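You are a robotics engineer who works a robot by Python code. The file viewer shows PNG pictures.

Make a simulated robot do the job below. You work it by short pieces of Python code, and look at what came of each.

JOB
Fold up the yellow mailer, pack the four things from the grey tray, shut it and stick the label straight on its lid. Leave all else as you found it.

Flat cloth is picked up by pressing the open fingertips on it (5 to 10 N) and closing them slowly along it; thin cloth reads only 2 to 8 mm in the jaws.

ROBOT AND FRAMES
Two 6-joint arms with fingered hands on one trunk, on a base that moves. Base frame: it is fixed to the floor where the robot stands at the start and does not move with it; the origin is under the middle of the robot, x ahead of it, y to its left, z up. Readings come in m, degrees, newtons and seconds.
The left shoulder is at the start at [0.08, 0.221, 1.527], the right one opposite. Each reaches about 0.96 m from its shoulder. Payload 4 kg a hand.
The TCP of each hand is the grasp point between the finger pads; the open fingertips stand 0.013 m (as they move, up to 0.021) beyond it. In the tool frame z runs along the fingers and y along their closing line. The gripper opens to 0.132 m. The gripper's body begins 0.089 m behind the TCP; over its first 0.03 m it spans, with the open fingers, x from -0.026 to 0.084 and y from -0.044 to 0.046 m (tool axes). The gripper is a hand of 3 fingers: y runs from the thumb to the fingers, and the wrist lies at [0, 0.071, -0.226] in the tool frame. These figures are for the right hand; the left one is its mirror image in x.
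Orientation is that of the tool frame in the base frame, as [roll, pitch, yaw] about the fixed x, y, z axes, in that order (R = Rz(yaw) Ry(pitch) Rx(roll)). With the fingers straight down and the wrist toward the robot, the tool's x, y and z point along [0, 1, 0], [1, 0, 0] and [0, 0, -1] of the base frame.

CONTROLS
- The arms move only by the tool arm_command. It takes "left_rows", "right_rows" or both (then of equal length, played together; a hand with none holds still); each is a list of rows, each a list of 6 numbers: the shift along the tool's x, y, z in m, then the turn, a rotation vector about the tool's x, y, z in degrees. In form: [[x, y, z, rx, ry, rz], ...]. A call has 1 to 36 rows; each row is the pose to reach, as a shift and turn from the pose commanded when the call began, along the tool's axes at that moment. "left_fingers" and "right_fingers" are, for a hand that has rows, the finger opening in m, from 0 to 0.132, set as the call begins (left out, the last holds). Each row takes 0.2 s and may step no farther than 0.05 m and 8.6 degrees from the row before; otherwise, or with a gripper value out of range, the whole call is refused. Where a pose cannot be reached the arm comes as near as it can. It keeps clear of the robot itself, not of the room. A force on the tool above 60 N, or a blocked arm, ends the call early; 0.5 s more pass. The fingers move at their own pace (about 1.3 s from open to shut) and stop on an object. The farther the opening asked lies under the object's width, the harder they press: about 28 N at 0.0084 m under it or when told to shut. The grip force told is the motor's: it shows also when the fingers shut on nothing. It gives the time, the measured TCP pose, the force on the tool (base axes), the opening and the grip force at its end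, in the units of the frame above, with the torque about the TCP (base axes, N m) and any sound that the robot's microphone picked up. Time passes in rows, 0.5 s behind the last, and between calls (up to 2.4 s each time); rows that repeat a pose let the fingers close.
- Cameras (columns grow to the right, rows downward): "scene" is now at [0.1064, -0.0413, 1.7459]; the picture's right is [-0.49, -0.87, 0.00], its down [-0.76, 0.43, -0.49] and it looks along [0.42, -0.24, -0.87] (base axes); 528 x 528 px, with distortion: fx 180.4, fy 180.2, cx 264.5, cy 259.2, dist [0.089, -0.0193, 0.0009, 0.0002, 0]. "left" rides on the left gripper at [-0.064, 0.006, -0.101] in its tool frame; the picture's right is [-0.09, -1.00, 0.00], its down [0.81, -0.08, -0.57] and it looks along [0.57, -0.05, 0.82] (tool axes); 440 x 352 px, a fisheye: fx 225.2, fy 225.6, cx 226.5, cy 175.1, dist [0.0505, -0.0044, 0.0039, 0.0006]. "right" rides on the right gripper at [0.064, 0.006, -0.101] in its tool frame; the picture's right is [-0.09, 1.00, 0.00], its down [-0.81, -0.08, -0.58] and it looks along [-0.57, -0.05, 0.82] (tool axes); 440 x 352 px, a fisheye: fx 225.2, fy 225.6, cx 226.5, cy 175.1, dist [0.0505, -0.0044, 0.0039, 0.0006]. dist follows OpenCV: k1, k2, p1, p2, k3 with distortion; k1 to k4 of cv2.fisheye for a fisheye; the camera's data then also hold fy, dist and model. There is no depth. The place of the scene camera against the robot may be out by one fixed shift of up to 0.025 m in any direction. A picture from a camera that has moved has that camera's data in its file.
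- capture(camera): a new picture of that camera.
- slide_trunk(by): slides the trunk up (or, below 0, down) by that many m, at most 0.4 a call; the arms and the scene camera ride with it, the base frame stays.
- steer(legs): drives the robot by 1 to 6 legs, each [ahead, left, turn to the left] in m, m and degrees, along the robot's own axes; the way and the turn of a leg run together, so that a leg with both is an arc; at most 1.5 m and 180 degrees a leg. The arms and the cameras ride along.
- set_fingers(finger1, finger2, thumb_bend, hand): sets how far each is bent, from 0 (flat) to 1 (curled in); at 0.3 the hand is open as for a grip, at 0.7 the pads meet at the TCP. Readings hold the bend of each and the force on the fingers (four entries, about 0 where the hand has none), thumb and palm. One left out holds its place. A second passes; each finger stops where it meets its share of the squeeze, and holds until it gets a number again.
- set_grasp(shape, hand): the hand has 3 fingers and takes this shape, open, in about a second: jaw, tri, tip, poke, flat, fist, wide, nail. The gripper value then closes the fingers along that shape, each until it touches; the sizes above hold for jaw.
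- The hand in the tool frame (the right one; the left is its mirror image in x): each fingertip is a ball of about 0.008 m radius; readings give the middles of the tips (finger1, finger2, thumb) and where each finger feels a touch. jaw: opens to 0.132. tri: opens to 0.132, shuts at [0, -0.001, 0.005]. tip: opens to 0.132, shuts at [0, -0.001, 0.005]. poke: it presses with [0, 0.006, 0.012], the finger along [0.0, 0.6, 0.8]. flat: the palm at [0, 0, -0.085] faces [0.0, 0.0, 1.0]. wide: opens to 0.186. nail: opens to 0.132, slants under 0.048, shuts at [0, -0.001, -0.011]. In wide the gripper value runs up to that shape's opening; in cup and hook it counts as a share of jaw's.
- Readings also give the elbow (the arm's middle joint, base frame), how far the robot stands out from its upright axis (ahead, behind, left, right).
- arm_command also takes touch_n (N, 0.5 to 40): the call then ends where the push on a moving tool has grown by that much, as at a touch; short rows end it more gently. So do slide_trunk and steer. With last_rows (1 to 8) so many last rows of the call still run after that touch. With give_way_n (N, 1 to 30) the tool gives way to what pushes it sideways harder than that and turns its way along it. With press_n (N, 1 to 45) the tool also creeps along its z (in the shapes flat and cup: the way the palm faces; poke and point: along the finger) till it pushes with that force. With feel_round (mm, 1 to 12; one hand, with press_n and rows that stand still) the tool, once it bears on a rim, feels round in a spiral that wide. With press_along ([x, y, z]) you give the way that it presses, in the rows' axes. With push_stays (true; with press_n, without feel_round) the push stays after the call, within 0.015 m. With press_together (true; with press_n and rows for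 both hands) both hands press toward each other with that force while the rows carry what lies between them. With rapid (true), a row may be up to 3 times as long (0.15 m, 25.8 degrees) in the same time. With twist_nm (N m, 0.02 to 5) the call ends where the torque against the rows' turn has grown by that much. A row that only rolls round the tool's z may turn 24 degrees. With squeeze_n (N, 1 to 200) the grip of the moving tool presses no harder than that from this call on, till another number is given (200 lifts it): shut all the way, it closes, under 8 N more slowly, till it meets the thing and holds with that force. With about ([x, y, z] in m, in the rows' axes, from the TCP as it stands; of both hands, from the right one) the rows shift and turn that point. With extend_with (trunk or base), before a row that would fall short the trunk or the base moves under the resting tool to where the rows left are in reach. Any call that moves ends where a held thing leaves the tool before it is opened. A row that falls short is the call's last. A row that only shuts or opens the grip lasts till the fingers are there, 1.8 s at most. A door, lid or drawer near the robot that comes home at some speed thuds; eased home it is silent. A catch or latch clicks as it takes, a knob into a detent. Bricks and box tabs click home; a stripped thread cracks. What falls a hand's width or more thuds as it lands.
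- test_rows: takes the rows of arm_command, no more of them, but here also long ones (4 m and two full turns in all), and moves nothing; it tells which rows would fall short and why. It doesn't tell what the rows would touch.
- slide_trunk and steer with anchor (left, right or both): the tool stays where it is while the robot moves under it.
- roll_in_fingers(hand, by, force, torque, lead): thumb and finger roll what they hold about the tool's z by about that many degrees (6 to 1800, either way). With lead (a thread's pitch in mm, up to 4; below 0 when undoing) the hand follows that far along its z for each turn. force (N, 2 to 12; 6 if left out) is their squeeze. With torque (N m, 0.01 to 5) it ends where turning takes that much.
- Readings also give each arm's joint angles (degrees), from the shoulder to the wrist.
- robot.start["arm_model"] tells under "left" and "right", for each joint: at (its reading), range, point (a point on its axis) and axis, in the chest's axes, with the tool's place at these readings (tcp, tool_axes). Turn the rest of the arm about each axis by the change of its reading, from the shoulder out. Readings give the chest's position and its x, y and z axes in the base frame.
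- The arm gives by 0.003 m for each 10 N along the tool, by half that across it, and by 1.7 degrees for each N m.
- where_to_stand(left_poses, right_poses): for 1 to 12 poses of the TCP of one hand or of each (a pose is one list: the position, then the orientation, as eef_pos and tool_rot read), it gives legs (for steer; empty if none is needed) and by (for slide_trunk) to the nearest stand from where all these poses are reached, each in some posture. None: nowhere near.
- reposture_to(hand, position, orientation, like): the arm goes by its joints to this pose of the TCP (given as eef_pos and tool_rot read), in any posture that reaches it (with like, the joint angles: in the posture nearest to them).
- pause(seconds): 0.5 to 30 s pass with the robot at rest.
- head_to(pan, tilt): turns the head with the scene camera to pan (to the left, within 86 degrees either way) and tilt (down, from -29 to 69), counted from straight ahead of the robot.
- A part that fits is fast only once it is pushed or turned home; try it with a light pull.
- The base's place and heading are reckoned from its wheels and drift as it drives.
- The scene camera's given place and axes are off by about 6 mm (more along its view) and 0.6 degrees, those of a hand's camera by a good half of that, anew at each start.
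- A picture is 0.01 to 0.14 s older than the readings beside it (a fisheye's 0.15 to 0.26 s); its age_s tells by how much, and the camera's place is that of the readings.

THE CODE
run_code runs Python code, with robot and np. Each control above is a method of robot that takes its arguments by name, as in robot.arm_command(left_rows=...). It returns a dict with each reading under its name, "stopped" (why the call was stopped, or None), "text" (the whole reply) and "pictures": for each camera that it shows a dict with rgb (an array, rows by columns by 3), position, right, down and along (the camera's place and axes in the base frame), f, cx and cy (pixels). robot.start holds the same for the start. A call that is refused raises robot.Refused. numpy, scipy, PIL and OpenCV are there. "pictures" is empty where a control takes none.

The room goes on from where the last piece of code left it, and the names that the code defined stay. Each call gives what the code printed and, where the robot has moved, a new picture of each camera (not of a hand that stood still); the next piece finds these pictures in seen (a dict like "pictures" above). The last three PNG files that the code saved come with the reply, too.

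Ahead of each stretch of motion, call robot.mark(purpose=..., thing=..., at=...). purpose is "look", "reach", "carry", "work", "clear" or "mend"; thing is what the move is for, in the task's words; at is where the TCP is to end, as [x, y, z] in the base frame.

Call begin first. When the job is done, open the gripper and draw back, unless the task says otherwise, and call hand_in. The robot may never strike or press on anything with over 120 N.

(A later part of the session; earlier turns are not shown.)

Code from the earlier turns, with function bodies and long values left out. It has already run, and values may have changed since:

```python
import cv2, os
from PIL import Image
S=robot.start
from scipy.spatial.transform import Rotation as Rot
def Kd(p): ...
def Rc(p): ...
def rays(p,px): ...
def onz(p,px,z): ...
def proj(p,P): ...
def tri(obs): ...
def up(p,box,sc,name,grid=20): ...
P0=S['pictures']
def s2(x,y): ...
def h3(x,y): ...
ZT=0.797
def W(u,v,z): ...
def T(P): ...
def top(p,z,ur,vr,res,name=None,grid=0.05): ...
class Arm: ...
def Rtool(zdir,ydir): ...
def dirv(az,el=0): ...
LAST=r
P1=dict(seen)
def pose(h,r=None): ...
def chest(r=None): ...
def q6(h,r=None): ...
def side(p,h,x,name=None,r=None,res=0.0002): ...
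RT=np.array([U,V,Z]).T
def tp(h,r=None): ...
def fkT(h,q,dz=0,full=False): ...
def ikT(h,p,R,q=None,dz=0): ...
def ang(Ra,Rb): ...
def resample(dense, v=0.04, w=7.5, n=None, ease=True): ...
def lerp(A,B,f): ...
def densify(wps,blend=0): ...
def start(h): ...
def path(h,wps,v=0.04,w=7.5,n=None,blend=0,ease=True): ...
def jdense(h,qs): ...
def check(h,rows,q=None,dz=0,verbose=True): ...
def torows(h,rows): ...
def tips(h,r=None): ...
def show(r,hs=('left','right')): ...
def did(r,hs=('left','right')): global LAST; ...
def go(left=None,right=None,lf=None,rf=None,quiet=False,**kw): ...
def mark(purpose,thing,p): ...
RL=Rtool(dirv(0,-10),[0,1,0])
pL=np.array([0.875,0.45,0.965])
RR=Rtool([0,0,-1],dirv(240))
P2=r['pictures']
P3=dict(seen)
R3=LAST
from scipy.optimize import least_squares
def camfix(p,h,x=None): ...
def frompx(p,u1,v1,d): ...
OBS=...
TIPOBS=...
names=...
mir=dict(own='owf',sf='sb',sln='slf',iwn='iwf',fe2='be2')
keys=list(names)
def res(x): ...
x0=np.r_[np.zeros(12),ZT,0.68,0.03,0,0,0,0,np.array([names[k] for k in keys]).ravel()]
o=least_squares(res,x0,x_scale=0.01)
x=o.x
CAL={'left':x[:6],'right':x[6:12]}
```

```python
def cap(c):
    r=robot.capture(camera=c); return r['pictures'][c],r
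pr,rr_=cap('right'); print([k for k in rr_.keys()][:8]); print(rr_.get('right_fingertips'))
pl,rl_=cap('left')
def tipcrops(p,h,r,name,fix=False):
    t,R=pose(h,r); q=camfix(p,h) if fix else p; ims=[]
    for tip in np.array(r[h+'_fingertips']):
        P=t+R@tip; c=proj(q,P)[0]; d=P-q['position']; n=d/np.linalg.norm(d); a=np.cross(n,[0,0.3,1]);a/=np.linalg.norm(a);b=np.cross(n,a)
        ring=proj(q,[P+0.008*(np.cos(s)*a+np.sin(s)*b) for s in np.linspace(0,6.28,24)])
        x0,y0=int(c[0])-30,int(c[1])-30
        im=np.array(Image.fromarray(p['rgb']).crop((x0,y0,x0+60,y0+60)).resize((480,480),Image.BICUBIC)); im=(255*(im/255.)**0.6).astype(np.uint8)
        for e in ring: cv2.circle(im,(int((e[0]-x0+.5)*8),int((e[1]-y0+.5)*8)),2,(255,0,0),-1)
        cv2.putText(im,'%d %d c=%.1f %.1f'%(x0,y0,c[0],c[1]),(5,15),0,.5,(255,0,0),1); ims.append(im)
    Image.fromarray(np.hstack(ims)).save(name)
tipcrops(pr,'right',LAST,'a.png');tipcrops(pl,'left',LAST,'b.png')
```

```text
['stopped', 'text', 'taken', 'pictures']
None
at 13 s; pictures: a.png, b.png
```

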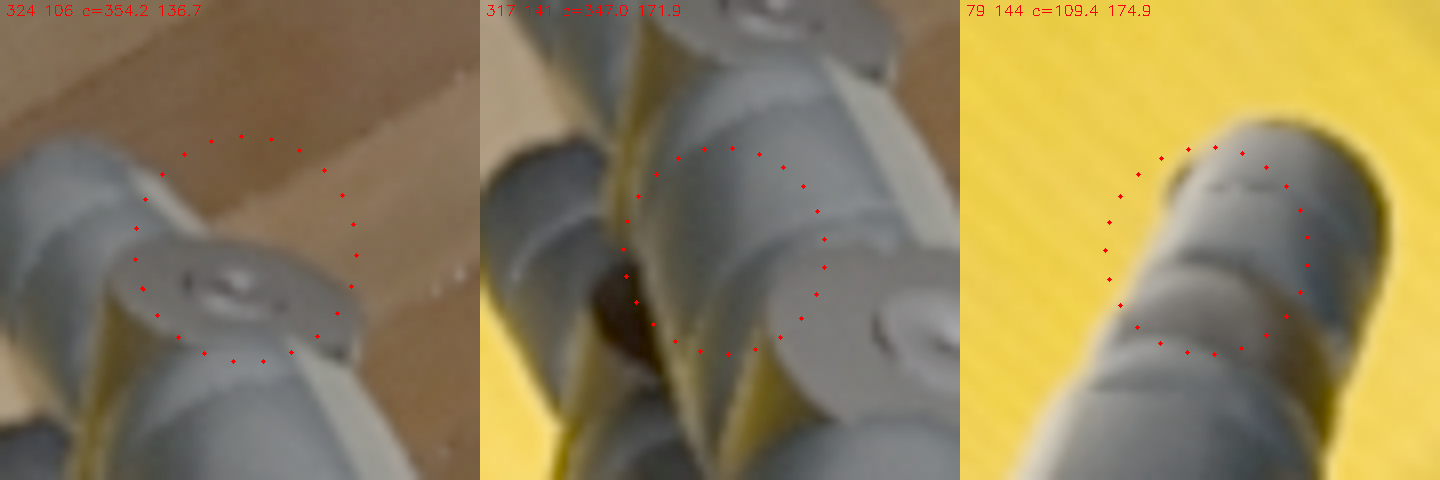

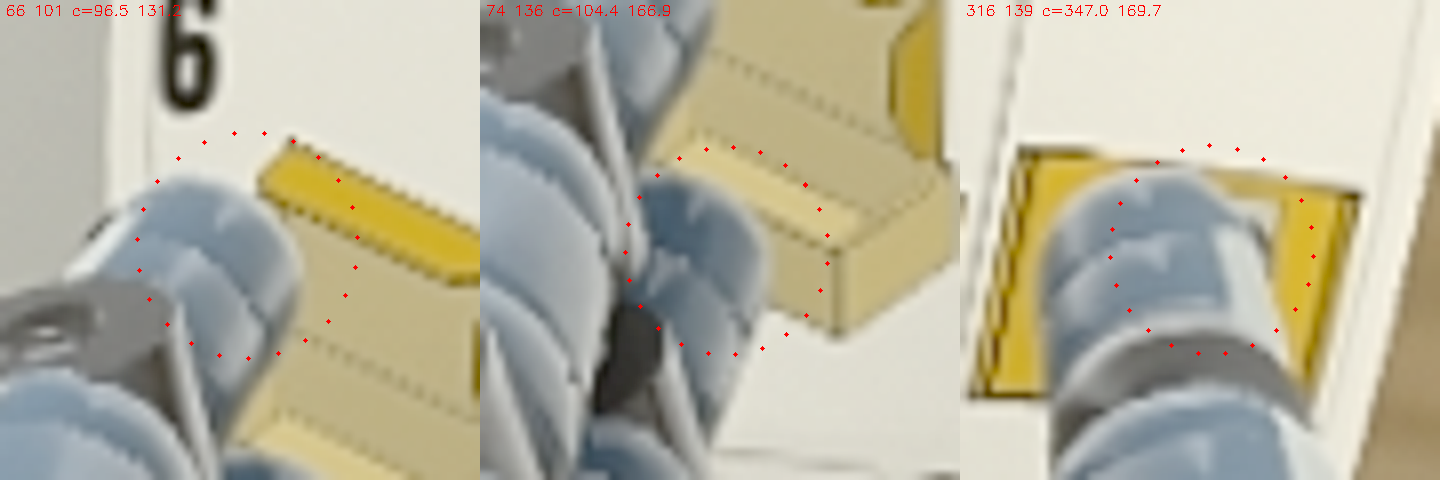

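```python
tipcrops(P0['right'],'right',S,'a.png');tipcrops(P0['left'],'left',S,'b.png')
side(pr,'right',0.012,'c.png')
```

```text
at 13 s; pictures: a.png, b.png, c.png
```

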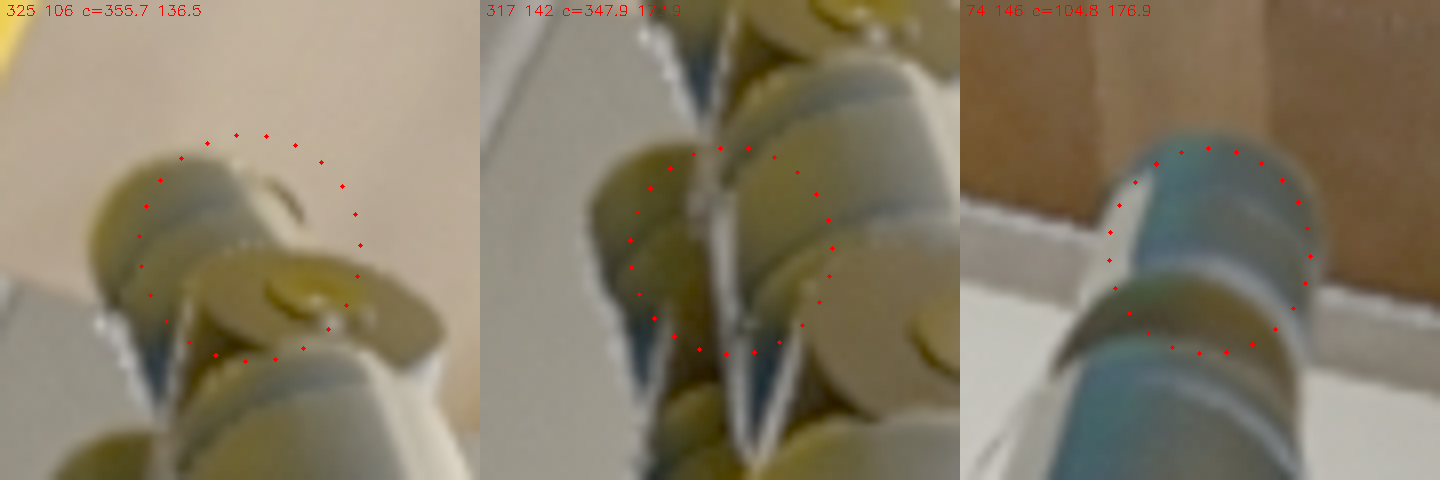

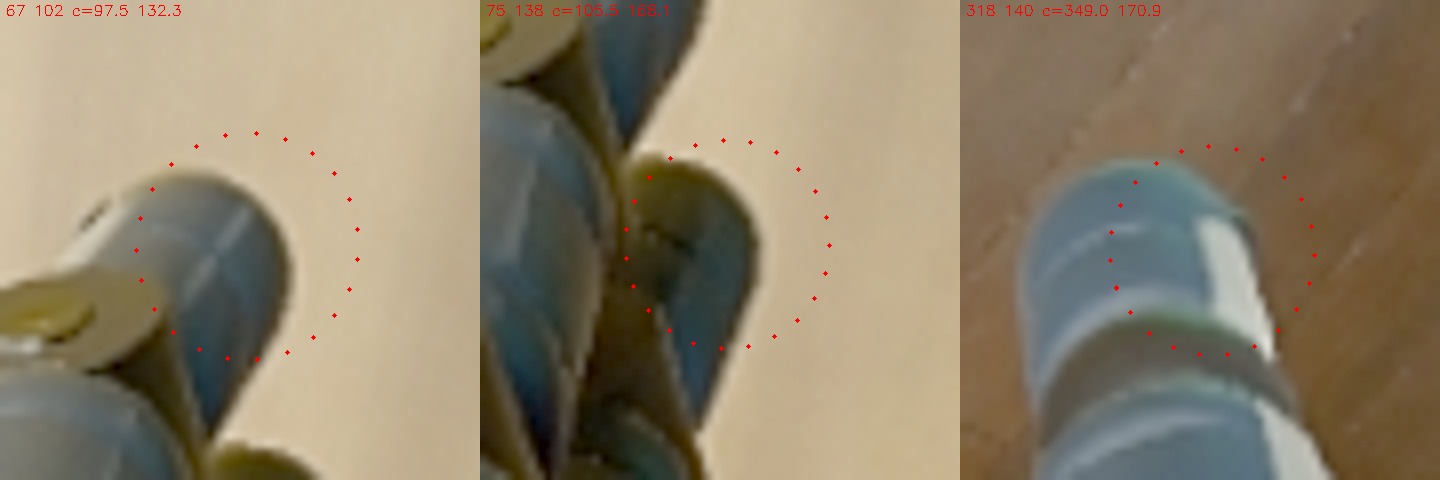

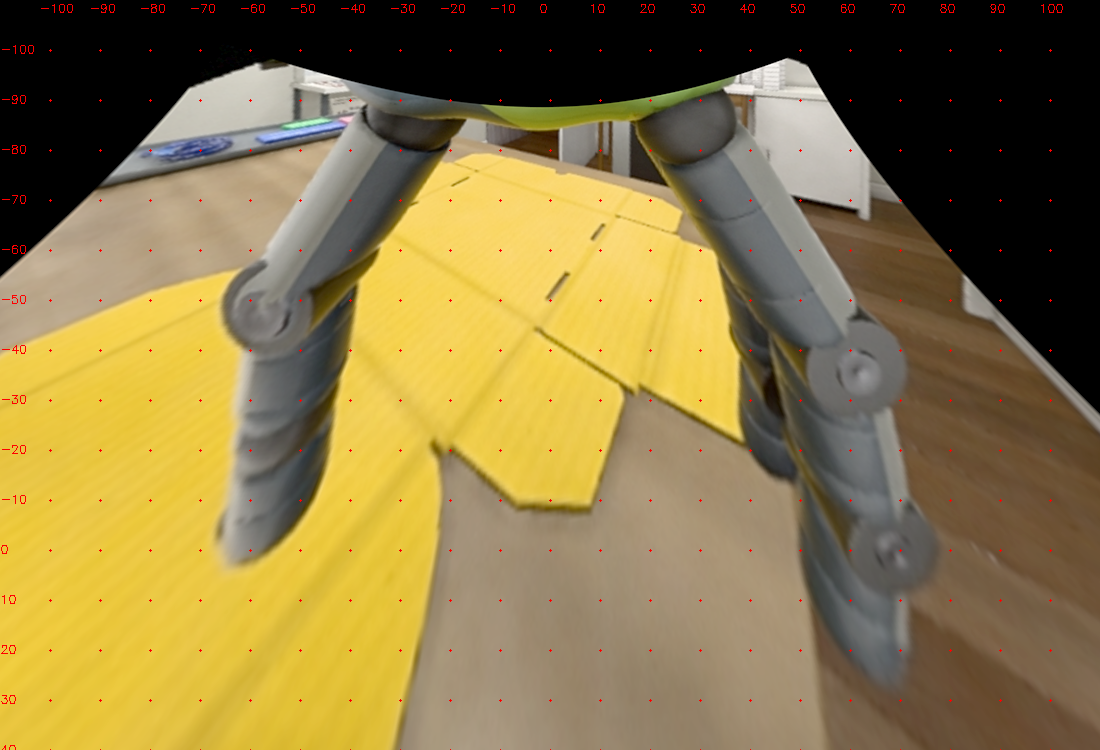

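```python
TIPOBS=[('right',P0['right'],S,np.array([[355.7-6.3,136.5+2],[347.9-5,172.9-.5],[104.8+.5,176.9-1.5]])),('left',P0['left'],S,np.array([[97.5-8.5,132.3+4.8],[105.5-8.7,168.1+2.2],[349-9.5,170.9+1.5]]))]
o=least_squares(res,x0,x_scale=0.01); x=o.x
print('rms',np.sqrt((o.fun**2).mean()));print('L',x[:3],np.degrees(x[3:6]));print('R',x[6:9],np.degrees(x[9:12]));print(x[12:15],np.degrees(x[15]),x[16:19]);print({k:v.round(4).tolist() for k,v in zip(keys,x[19:].reshape(-1,2))})
print(o.fun[-28:].round(1))
CAL={'left':x[:6],'right':x[6:12]}
```

```text
rms 0.44015398624396285
L [ 0.0052 -0.0017 -0.0006] [-0.116   0.3203 -0.1777]
R [ 0.0023  0.0005 -0.0026] [0.2317 0.0335 0.1059]
[0.8021 0.6804 0.0255] -0.4112854944602025 [-0.0003 -0.0005  0.0005]
{'w1': [0.2332, 0.1506], 'w2': [0.1869, 0.1512], 'lid': [0.2585, 0.0974], 'be1': [0.1252, 0.1426], 'be2': [0.1118, 0.1677], 'owf': [0.0681, 0.1721], 'sb': [0.0687, 0.1059], 'slf': [0.035, 0.1016], 'iwf': [0.0609, 0.2397], 'notch': [-0.1199, 0.0]}
[ 0.2 -1.2 -0.2  0.2 -1.2  1.2  0.1 -1.4  0.5 -0.2  0.3  0.7  1.7 -0.6 -0.2 -0.3  0.8 -0.4  0.8  0.2 -0.9  0.6  0.1  0.3 -0.1 -0.1  0.1  0.1]
at 13 s; pictures: none, as the robot has not moved
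```

```python
ZT=0.802
BC=np.array([0.6804,0.0255]); BTH=np.radians(-0.41)
def B(a,b,z=0): return np.array([BC[0]+a*np.cos(BTH)-b*np.sin(BTH),BC[1]+a*np.sin(BTH)+b*np.cos(BTH),ZT+z])
def rot(axis,deg): a=np.array(axis,float); return Rot.from_rotvec(a/np.linalg.norm(a)*np.radians(deg)).as_matrix()
RH=rot([1,0,0],4.0)@Rtool(dirv(0,-48),[0,1,0])
tl=np.array([[-0.012,0.055,0.005],[0.012,0.055,0.005],[0,-0.056,0.004]])
print(tl@RH.T)
pH=B(-0.002,0.015,0.008+0.008+0.012)
rl=path('left',[(np.array([0.76,0.25,0.93]),lerp((pL,RL),(pH,RH),.55)[1]),(pH+[-0.01,0,0.04],RH),(pH,RH)],blend=12)
rr=path('right',[(np.array([0.855,-0.112,0.825]),RR)],n=8)
check('left',rl);check('right',rr)
mark('reach','yellow mailer base and lid wing',pH)
r=go(rl,rr,lf=0.095,rf=0.04)
print(r['right_fingertips'],r['right_bend'],r['left_fingertips'])
```

```text
[[ 0.0123  0.0546  0.0081]
 [-0.0056  0.0557 -0.0079]
 [ 0.0027 -0.0557 -0.0069]]
left rows 14 err 0.0000 margin 26 jump 8 q end [-26.  -3. 112.  22. -60.  96.]
right rows 8 err 0.0000 margin 28 jump 2 q end [ -1.  39.  59.  34. -77. 120.]
t 17.2 stopped: None
  > left joints allow a turn about the tool's z of: [100.0, -50.0]
  > right joints allow a turn about the tool's z of: [40.0, -50.0]
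  left p [0.6793 0.038  0.8298] z [ 0.67  0.05 -0.74] y [0.   1.   0.07] F [0.4 0.  0.3] w 0.0945 ff [0.0, 0.1, 0.1, 0.0, 0.0, 0.0] q [-26.  -3. 111.  22. -60.  96.]
     tips [[0.6923, 0.0934, 0.8382], [0.6741, 0.0939, 0.8222], [0.6821, -0.017, 0.8232]]
  right p [ 0.855  -0.1111  0.8256] z [ 0. -0. -1.] y [-0.5  -0.87 -0.  ] F [-0.2  0.2  0. ] w 0.0388 ff [0.1, 0.0, 0.0, 0.1, 0.0, 0.0] q [ -1.  39.  59.  34. -76. 120.]
     tips [[0.8512, -0.1415, 0.837], [0.8307, -0.1297, 0.8367], [0.8694, -0.0863, 0.8379]]
[[0.0119, 0.0282, -0.0114], [-0.0117, 0.0282, -0.0112], [0.0002, -0.0287, -0.0122]] [0.62, 0.62, 0.48] [[-0.0126, 0.0558, 0.0053], [0.0116, 0.0552, 0.0049], [-0.0002, -0.0554, 0.0039]]
at 17 s; pictures: scene, right, left
```

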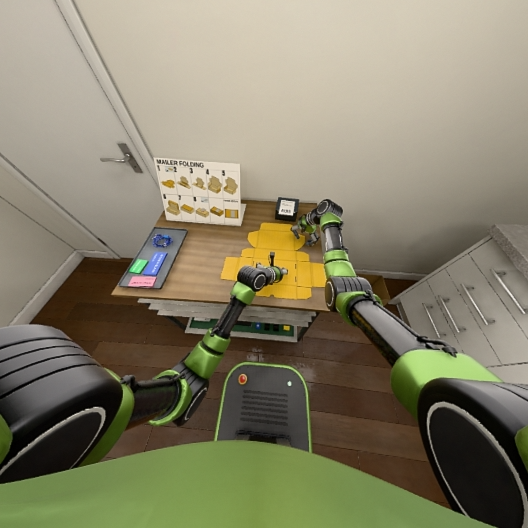

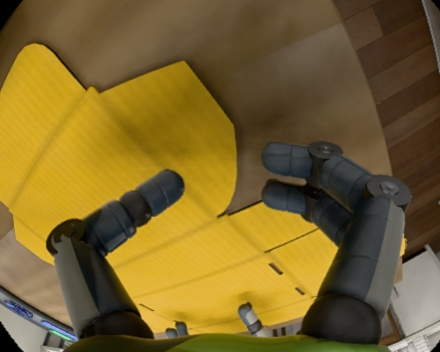

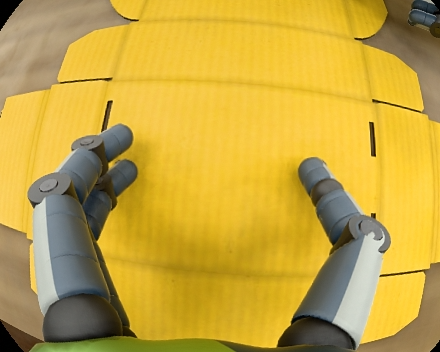

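```python
def cf(c,p=None):
    p=seen[c] if p is None else p
    return camfix(p,c) if c in CAL else p
side(cf('right'),'right',0.012,'a.png')
up(seen['right'],(200,100,420,260),6,'b.png')
im=top(cf('right'),ZT,(0.74,0.98),(-0.22,0.0),0.00025,'c.png',0.02)
```

```text
at 17 s; pictures: a.png, b.png, c.png
```

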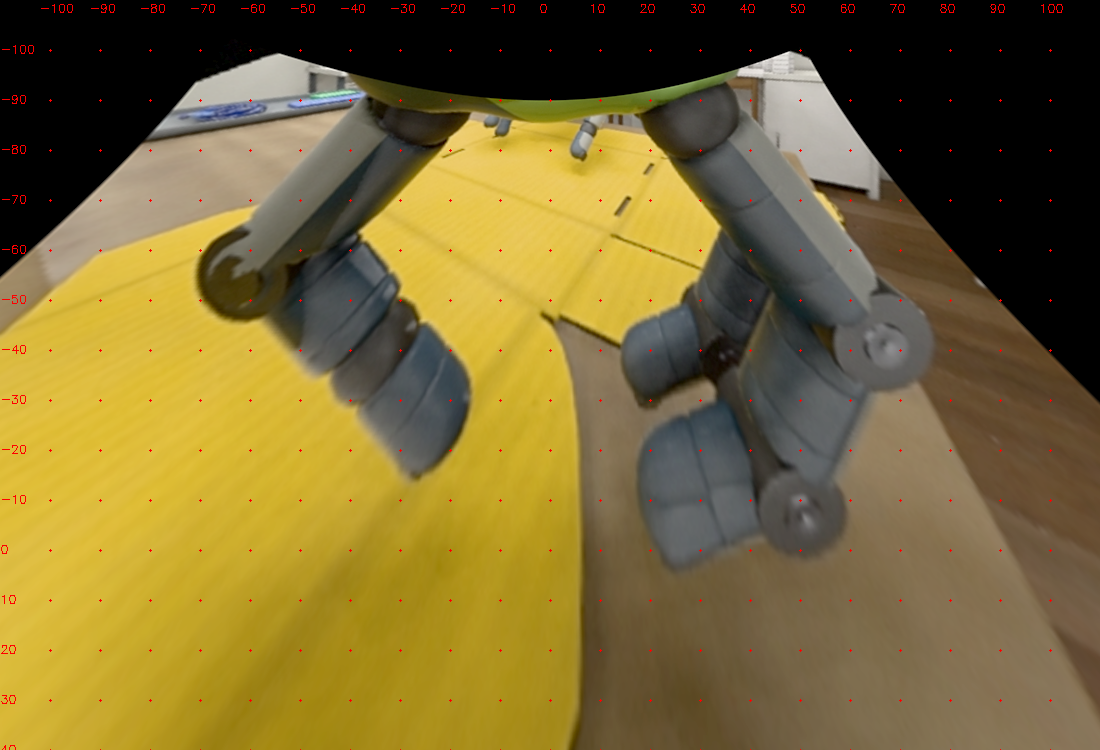

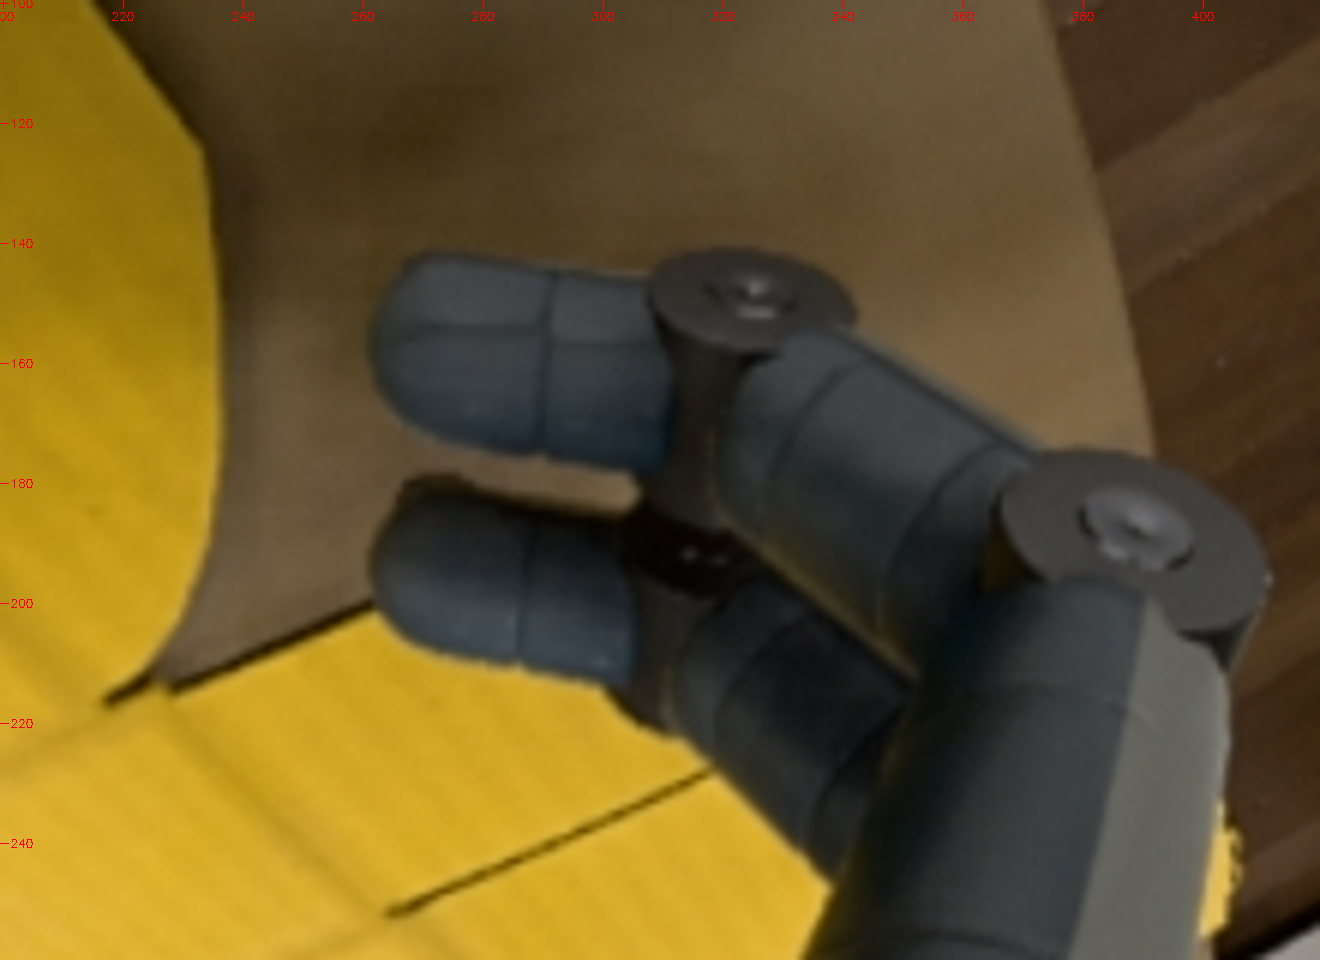

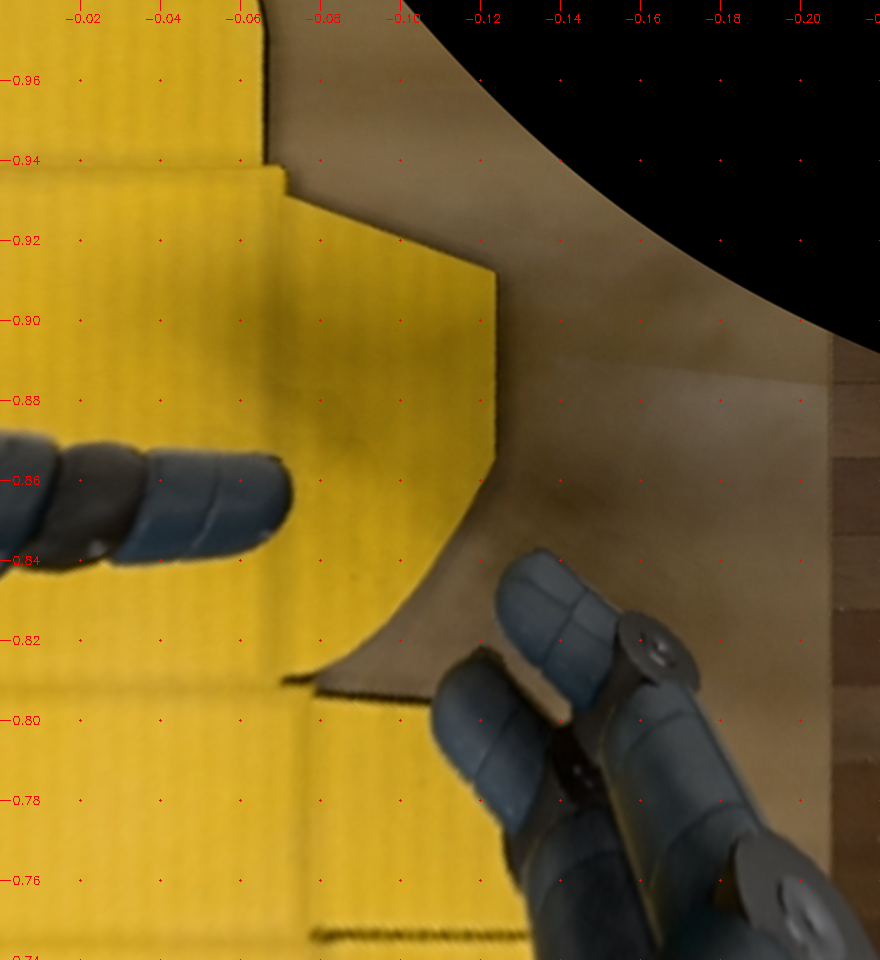

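```python
HB=B(0.0675,0,-0.001)
def lidpt(s,b,th,off=0):
    t=np.radians(th); return B(0.0675+s*np.cos(t)+off*np.sin(t),b,s*np.sin(t)-off*np.cos(t))
for az in (90,70,55):
  for tilt in (45,65,85):
    R0=Rtool(dirv(az,-90+tilt),dirv(az+180,-tilt))
    q=q6('right'); s=''
    for th,hr in ((15,0),(30,10),(50,25),(70,40),(90,55),(110,70)):
        R=rot([0,1,0],-hr)@R0
        q,e=ikT('right',lidpt(0.10,-0.11,th),R,q); s+=' %s%s'%(q.round().astype(int).tolist(),'!' if e>1e-3 else '')
    print(az,tilt,s)
```

```text
90 45  [10, 55, 10, 81, -96, 64]! [10, 124, 2, 75, -96, -172]! [10, 124, 2, 82, -74, -172]! [12, 124, 2, 113, -80, -172]! [13, 124, 2, 110, -114, -172]! [13, 124, 2, 89, -115, -172]!
90 65  [12, 45, 22, 101, -108, 70]! [12, 46, 22, 99, -110, 61]! [13, 42, 31, 98, -112, 50]! [14, 33, 47, 98, -114, 43] [14, 25, 61, 97, -115, 34]! [16, 18, 69, 94, -115, 19]!
90 85  [12, 40, 22, 123, -110, 75]! [12, 41, 22, 120, -111, 67]! [12, 43, 22, 111, -114, 51]! [13, 43, 22, 101, -115, 33]! [14, 43, 22, 88, -115, 12]! [15, 39, 29, 82, -115, -4]!
70 45  [10, 33, 51, 86, -79, 84] [10, 27, 63, 89, -79, 80] [11, 19, 75, 93, -80, 69] [12, 12, 82, 98, -82, 55] [13, 6, 85, 103, -87, 38] [14, 2, 83, 107, -93, 18]
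70 65  [12, 40, 24, 107, -89, 63]! [12, 35, 35, 109, -92, 60] [13, 28, 48, 111, -96, 52] [14, 22, 56, 113, -102, 41] [14, 18, 59, 112, -109, 27] [15, 16, 58, 109, -115, 9]!
70 85  [12, 46, 2, 125, -108, 52]! [12, 46, 2, 124, -114, 44]! [12, 47, 2, 119, -115, 31]! [12, 47, 2, 112, -115, 15]! [14, 46, 2, 102, -115, -3]! [15, 46, 2, 88, -115, -25]!
55 45  [8, 22, 68, 84, -63, 93] [8, 17, 75, 90, -63, 84] [9, 11, 82, 99, -64, 68] [10, 5, 85, 109, -69, 50] [10, 2, 83, 117, -78, 31] [11, 0, 77, 122, -89, 11]
55 65  [10, 24, 52, 112, -71, 68] [10, 21, 56, 116, -75, 61] [11, 18, 59, 121, -82, 48] [11, 15, 60, 124, -92, 35] [12, 15, 56, 125, -104, 20] [12, 17, 48, 121, -115, 2]!
55 85  [10, 33, 22, 133, -92, 48]! [10, 33, 22, 134, -99, 42]! [10, 33, 22, 133, -110, 32]! [10, 33, 22, 128, -115, 19]! [11, 32, 22, 119, -115, 4]! [13, 32, 22, 106, -115, -15]!
at 17 s; pictures: none, as the robot has not moved
```

```python
def press(h,n,rows=None,k=6,d=(0,0,-1),stay=False,**kw):
    p,R=start(h); rows=rows or [(p,R)]*k
    a=dict(press_n=n,press_along=(R.T@np.array(d,float)).round(4).tolist(),**kw)
    if stay: a['push_stays']=True
    return go(**{h:rows},**a)
p,R=start('left')
mark('work','yellow mailer base (hold down)',p+[0,0,-0.012])
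r=press('left',10,[(p+[0,0,-0.005],R)]+[(p+[0,0,-0.009],R)]*6,stay=True)
print(r['text'])
```

```text
t 19.1 stopped: None
  > left joints allow a turn about the tool's z of: [300.0, -40.0]
  left p [0.6794 0.0389 0.8207] z [ 0.68  0.05 -0.73] y [-0.    1.    0.07] F [-1.4  1.4 10.1] w 0.0953 ff [0.0, 4.5, 0.0, 0.0, 5.4, 0.0] q [-26.  -4. 110.  22. -58.  95.]
     tips [[0.6921, 0.0943, 0.829], [0.6742, 0.095, 0.8118], [0.6823, -0.0162, 0.8143]]
clock: 19.1
left_eef_pos: [0.6527, -0.1924, 0.8207]
left_tool_rot: [174.8, 42.5, 156.9]
left_wrist_force: [-0.8, 1.8, 10.1]
left_mean force: [-0.68, 1.05, 12.97]
left_still pressing with: 10
left_ft_torque: [-0.06, 0.04, 0.0]
left_gripper_width: 0.0953
left_finger_force: 0.0
left_shape: jaw
left_bend: [0.41, 0.41, 0.41]
left_finger forces: [0.0, 4.5, 0.0, 0.0, 5.4, 0.0]
left_fingertips: [[-0.0126, 0.0558, 0.0053], [0.0123, 0.0554, 0.0059], [-0.0002, -0.0554, 0.0039]]
left_touch: [-, [0.0158, 0.0589, 0.0134], [0.006, -0.0616, 0.013]]
left_joint angles: [-26.0, -3.5, 0.0, 109.5, 22.1, -57.7, 94.8]
left_elbow: [0.2891, 0.1565, 0.9314]
right_eef_pos: [0.7674, -0.3927, 0.8259]
right_tool_rot: [-179.9, -0.2, -49.6]
right_wrist_force: [-0.3, -0.3, -0.3]
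right_mean force: [-0.12, 0.05, -0.11]
right_ft_torque: [0.01, -0.03, -0.03]
right_gripper_width: 0.0388
right_finger_force: 0.0
right_shape: nail
right_bend: [0.62, 0.62, 0.48]
right_finger forces: [0.0, 0.1, 0.0, 0.0, 0.1, 0.0]
right_fingertips: [[0.0119, 0.0282, -0.0114], [-0.0117, 0.0282, -0.0112], [0.0002, -0.0287, -0.0122]]
right_joint angles: [-1.4, 39.2, 0.0, 58.6, 34.2, -76.4, 119.7]
right_elbow: [0.3868, -0.3316, 1.0426]
left joints allow a turn about the tool's z of: [300.0, -40.0]
trunk travel left (down, up): [-0.56, 0.28]
robot x, y, heading: [0.1296, -0.0129, -19.2]
stands out: [0.806, 0.29, 0.317, 0.294]
chest position: [0.1304, -0.0152, 1.3104]
chest axes: [[0.9434, -0.3318, -0.0016], [0.3318, 0.9434, 0.0001], [0.0015, -0.0006, 1.0]]
head pan, tilt: [4.9, 55.0]
at 19 s; pictures: scene, left
```

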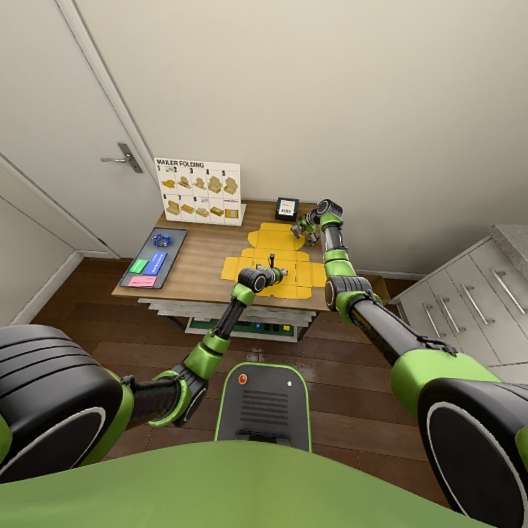

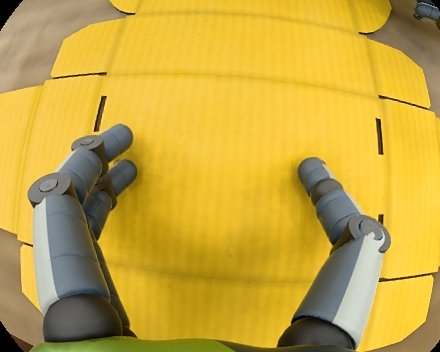

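```python
FT=np.array([0,0.0282,-0.0113])   # middle of the two nail tips in the tool frame
def at(pt,R,off): return (np.array(pt,float)-R@np.array(off),R)
def tilt(az,t): return Rtool(dirv(az,-90+t),dirv(az+180,-t))   # z leans toward az, fingers trail
Rs=tilt(60,4)
f0=np.array([0.845,-0.129,0.8135])
mark('reach','lid wing of the yellow mailer',at(f0,Rs,FT)[0])
rows=path('right',[at(f0,Rs,FT)],n=3,ease=False)
r=press('right',3,rows+[rows[-1]]*5)
print(r['right_touch'] if 'right_touch' in r else None, r['right_fingertips'])
```

```text
t 21.1 stopped: None
  > right joints allow a turn about the tool's z of: [40.0, -40.0]
  right p [ 0.86   -0.1022  0.7991] z [ 0.03  0.06 -1.  ] y [-0.5  -0.86 -0.07] F [ 0.  -2.1  2.3] w 0.04 ff [0.0, 0.0, 0.0, 0.0, 2.5, 0.0] q [ -1.  39.  54.  39. -71. 115.]
     tips [[0.8557, -0.1332, 0.8085], [0.8353, -0.1213, 0.8083], [0.8741, -0.0783, 0.8133]]
[None, None, [0.0007, -0.0288, -0.0009]] [[0.0119, 0.0282, -0.0114], [-0.0117, 0.0282, -0.0112], [0.0002, -0.0287, -0.0122]]
at 21 s; pictures: scene, right
```

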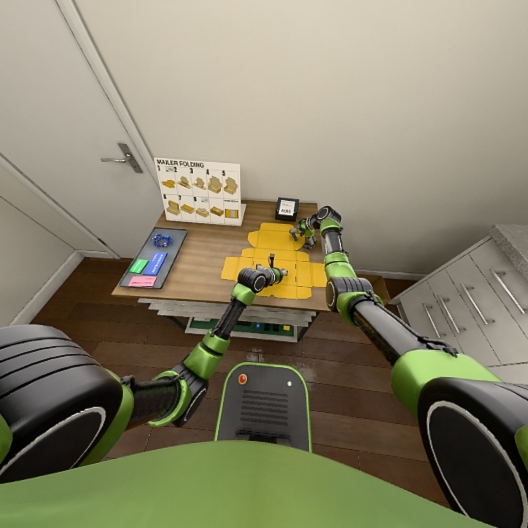

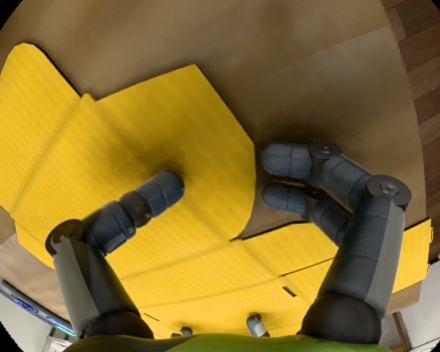

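```python
def touch(h,r=None):
    r=r or LAST; p,R=tp(h,r); return [None if t is None else ((p+R@np.array(t)).round(4).tolist(),t) for t in r.get(h+'_touch',[])]
Rs=tilt(60,8)
p,R=tp('right'); f0=p+R@FT
mark('work','lid wing of the yellow mailer',at(f0,Rs,FT)[0])
rows=path('right',[at(f0,Rs,FT)],n=2,ease=False)
r=press('right',3,rows+[rows[-1]]*3)
print(touch('right'), r['right_fingertips'], r.get('left_still pressing with'), r['left_wrist_force'])
```

```text
t 22.5 stopped: None
  > right joints allow a turn about the tool's z of: [40.0, -50.0]
  right p [ 0.8596 -0.1044  0.8007] z [ 0.07  0.12 -0.99] y [-0.5  -0.86 -0.14] F [-0.3 -0.5  3.7] w 0.0398 ff [1.9, 2.0, 0.0, 0.0, 0.0, 0.0] q [  0.  37.  56.  43. -70. 114.]
     tips [[0.8551, -0.1359, 0.8081], [0.8347, -0.124, 0.8079], [0.8732, -0.0814, 0.8167]]
[([0.8551, -0.135, 0.7996], [0.0115, 0.0286, -0.0028]), ([0.8354, -0.1241, 0.7994], [-0.011, 0.0291, -0.0027]), None] [[0.0119, 0.0282, -0.0114], [-0.0117, 0.0282, -0.0112], [0.0002, -0.0287, -0.0122]] 10 [0.3, 0.8, 9.5]
at 23 s; pictures: scene, right
```

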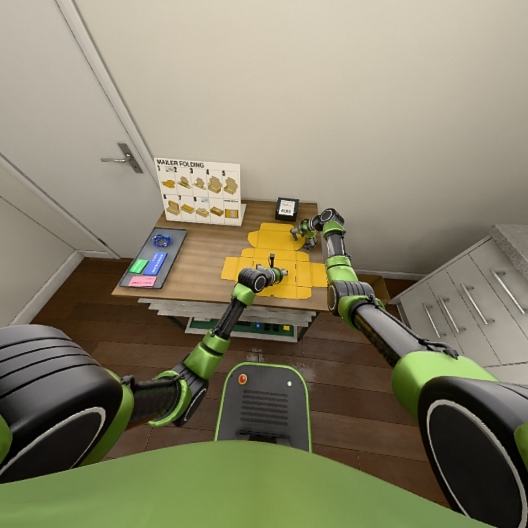

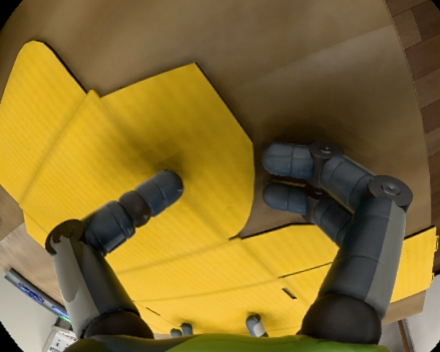

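```python
p,R=start('right'); d=dirv(60)
mark('work','lid wing of the yellow mailer',p+d*0.018)
r=press('right',3,[(p+d*0.003*(i+1),R) for i in range(6)])
print(touch('right'), r['right_fingertips'], r['left_wrist_force'])
up(cap('right')[0],(100,40,420,300),4,'a.png')
```

```text
t 24.4 stopped: None
  > right joints allow a turn about the tool's z of: [40.0, -40.0]
  right p [ 0.8694 -0.0901  0.8022] z [ 0.07  0.12 -0.99] y [-0.5  -0.86 -0.14] F [-2.4 -4.   2.8] w 0.0405 ff [2.8, 1.8, 0.0, 0.0, 0.1, 0.0] q [ -1.  39.  53.  43. -68. 114.]
     tips [[0.8653, -0.122, 0.8084], [0.8435, -0.1103, 0.8074], [0.8829, -0.0671, 0.8182]]
[([0.8669, -0.1168, 0.8045], [0.0113, 0.0238, -0.0056]), ([0.8471, -0.1067, 0.8028], [-0.0109, 0.0252, -0.0041]), None] [[0.0125, 0.0285, -0.0102], [-0.0123, 0.0294, -0.0094], [0.0002, -0.0287, -0.0122]] [-0.3, 2.2, 10.7]
at 24 s; pictures: scene, right, a.png
```

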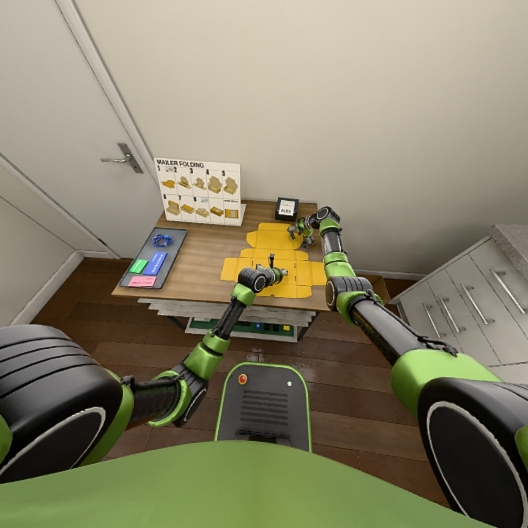

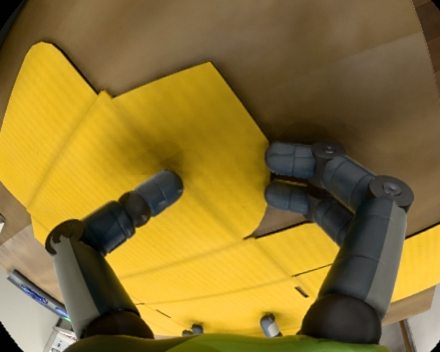

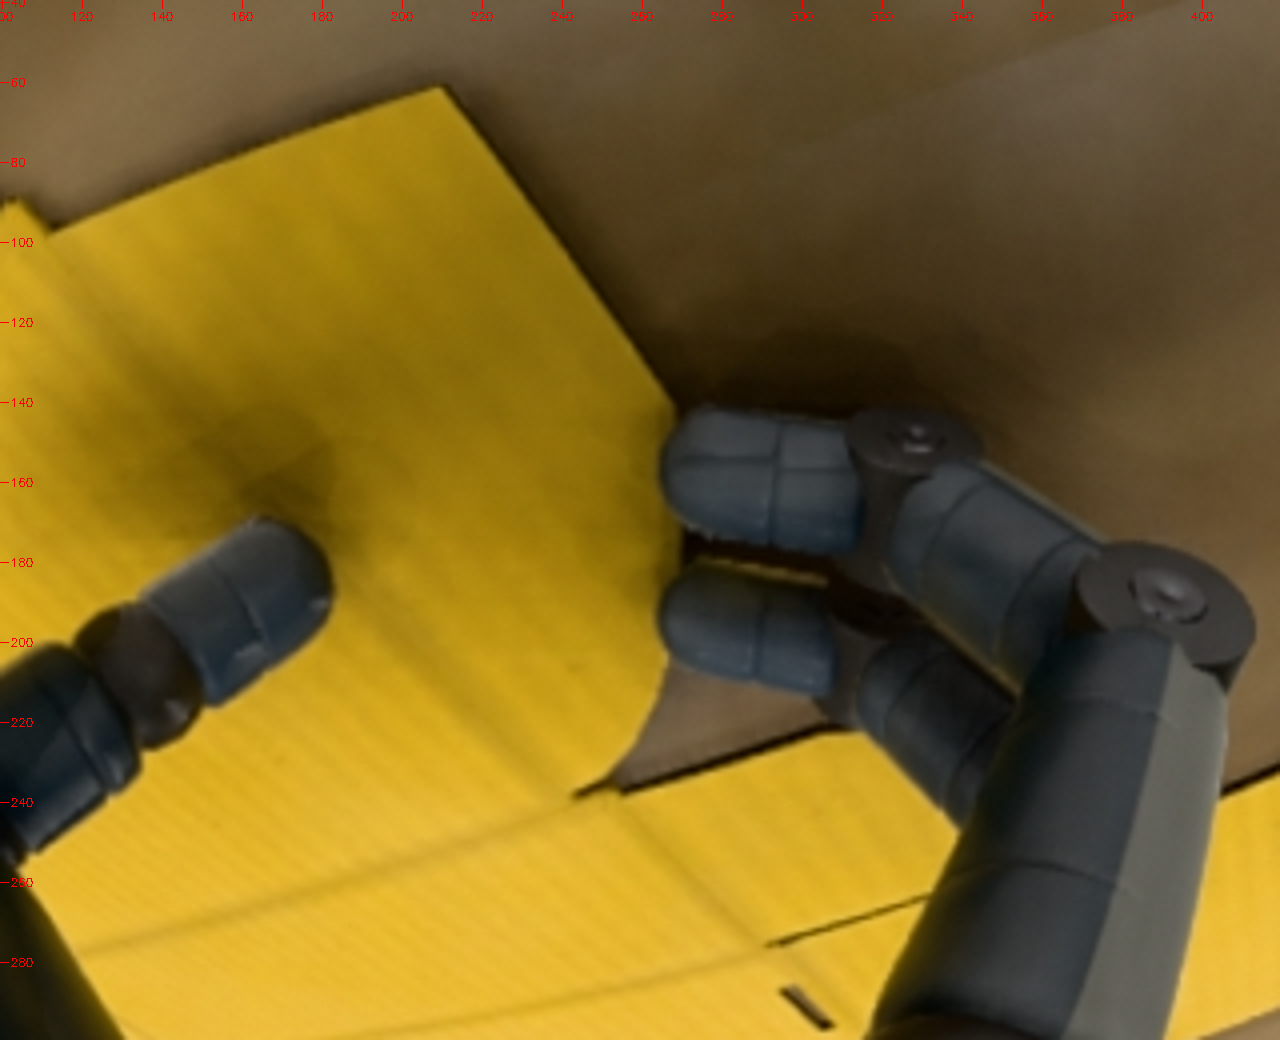

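```python
HA,HB_=0.0675,0.106
def panel_model(A):
    # A: dict of fold angles (deg). returns dict name-> Nx3 polygon in blank frame (a,b,z), top face z=0
    g=lambda k:A.get(k,0.)
    def X(p,ax,deg):
        M=np.eye(4);M[:3,:3]=rot(ax,deg);M[:3,3]=np.array(p)-M[:3,:3]@np.array(p);return M
    out={}
    def add(n,M,pts): P=np.c_[np.array(pts,float),np.zeros(len(pts)),np.ones(len(pts))]; out[n]=(P@M.T)[:,:3]
    I=np.eye(4);h=-0.00125
    add('base',I,[(HA,HB_),(HA,-HB_),(-HA,-HB_),(-HA,HB_)])
    Mb=X((HA,0,h),(0,-1,0),g('back'));Mf=X((-HA,0,h),(0,1,0),g('front'))
    add('back',Mb,[(HA,.1045),(HA,-.1045),(.131,-.1045),(.131,.1045)]);add('front',Mf,[(-HA,.1045),(-HA,-.1045),(-.131,-.1045),(-.131,.1045)])
    Ml=Mb@X((.131,0,h),(0,-1,0),g('lid'));add('lid',Ml,[(.131,.0974),(.131,-.0974),(.2585,-.0974),(.2585,.0974)])
    Mt=Ml@X((.2585,0,h),(0,-1,0),g('flap'));add('flap',Mt,[(.2585,.0925),(.2585,-.0925),(.295,-.0925),(.309,-.087),(.315,-.073),(.315,.073),(.309,.087),(.295,.0925)])
    for s,n in ((1,'L'),(-1,'R')):
        m=lambda L:[(a,s*b) for a,b in L]
        add('wing'+n,Ml@X((0,s*.096,h),(s,0,0),g('wing'+n)),m([(.132,.096),(.132,.103),(.137,.114),(.149,.127),(.165,.139),(.187,.151),(.233,.151),(.252,.0974)]))
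        add('bear'+n,Mb@X((0,s*.1045,h),(s,0,0),g('bear'+n)),m([(.0695,.1045),(.0695,.1677),(.1118,.1677),(.1252,.1426),(.128,.1045)]))
        add('fear'+n,Mf@X((0,s*.1045,h),(s,0,0),g('fear'+n)),m([(-.0695,.1045),(-.0695,.1677),(-.1118,.1677),(-.1252,.1426),(-.128,.1045)]))
        Mo=X((0,s*.107,h),(s,0,0),g('out'+n));add('out'+n,Mo,m([(.068,.107),(.068,.172),(-.068,.172),(-.068,.107)]))
        Ms=Mo@X((0,s*.172,h),(s,0,0),g('in'+n)/2);Mi=Ms@X((0,s*.178,h),(s,0,0),g('in'+n)/2)
        add('in'+n,Mi,m([(.064,.178),(.061,.2397),(.048,.2397),(.047,.243),(.023,.243),(.022,.2397),(-.022,.2397),(-.023,.243),(-.047,.243),(-.048,.2397),(-.061,.2397),(-.064,.178)]))
        for t in (1,-1): add('slot%s%d'%(n,t),I,m([(t*.021,.0996),(t*.049,.0996),(t*.049,.1036),(t*.021,.1036)]))
    return out
ANG={}
def Bp(P,bc=None,th=None):
    bc=BC if bc is None else bc; th=BTH if th is None else th; P=np.atleast_2d(P)
    return np.c_[bc[0]+P[:,0]*np.cos(th)-P[:,1]*np.sin(th),bc[1]+P[:,0]*np.sin(th)+P[:,1]*np.cos(th),ZT+P[:,2]]
def overlay(p,name,A=None,box=None,sc=3,skip=(),grid=20):
    A=ANG if A is None else A
    im=up(p,box,sc,name,grid); box=box or (0,0)
    for n,P in panel_model(A).items():
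        if n in skip: continue
        P=Bp(P); P=np.vstack([P,P[:1]])
        for a,b in zip(P[:-1],P[1:]):
            k=max(2,int(np.linalg.norm(b-a)/0.004)); Q=np.linspace(a,b,k)@RT.T
            ok=((Q-p['position'])@p['along'])>0.01
            for e in proj(p,Q)[ok]:
                if np.abs(e).max()<2000: cv2.circle(im,(int((e[0]-box[0]+.5)*sc),int((e[1]-box[1]+.5)*sc)),1,(0,0,255),-1)
    Image.fromarray(im).save(name)
def cc(c): return cf(c,cap(c)[0])
pr=cc('right');pl=cc('left')
overlay(pr,'a.png');overlay(pl,'b.png')
```

```text
at 24 s; pictures: a.png, b.png
```

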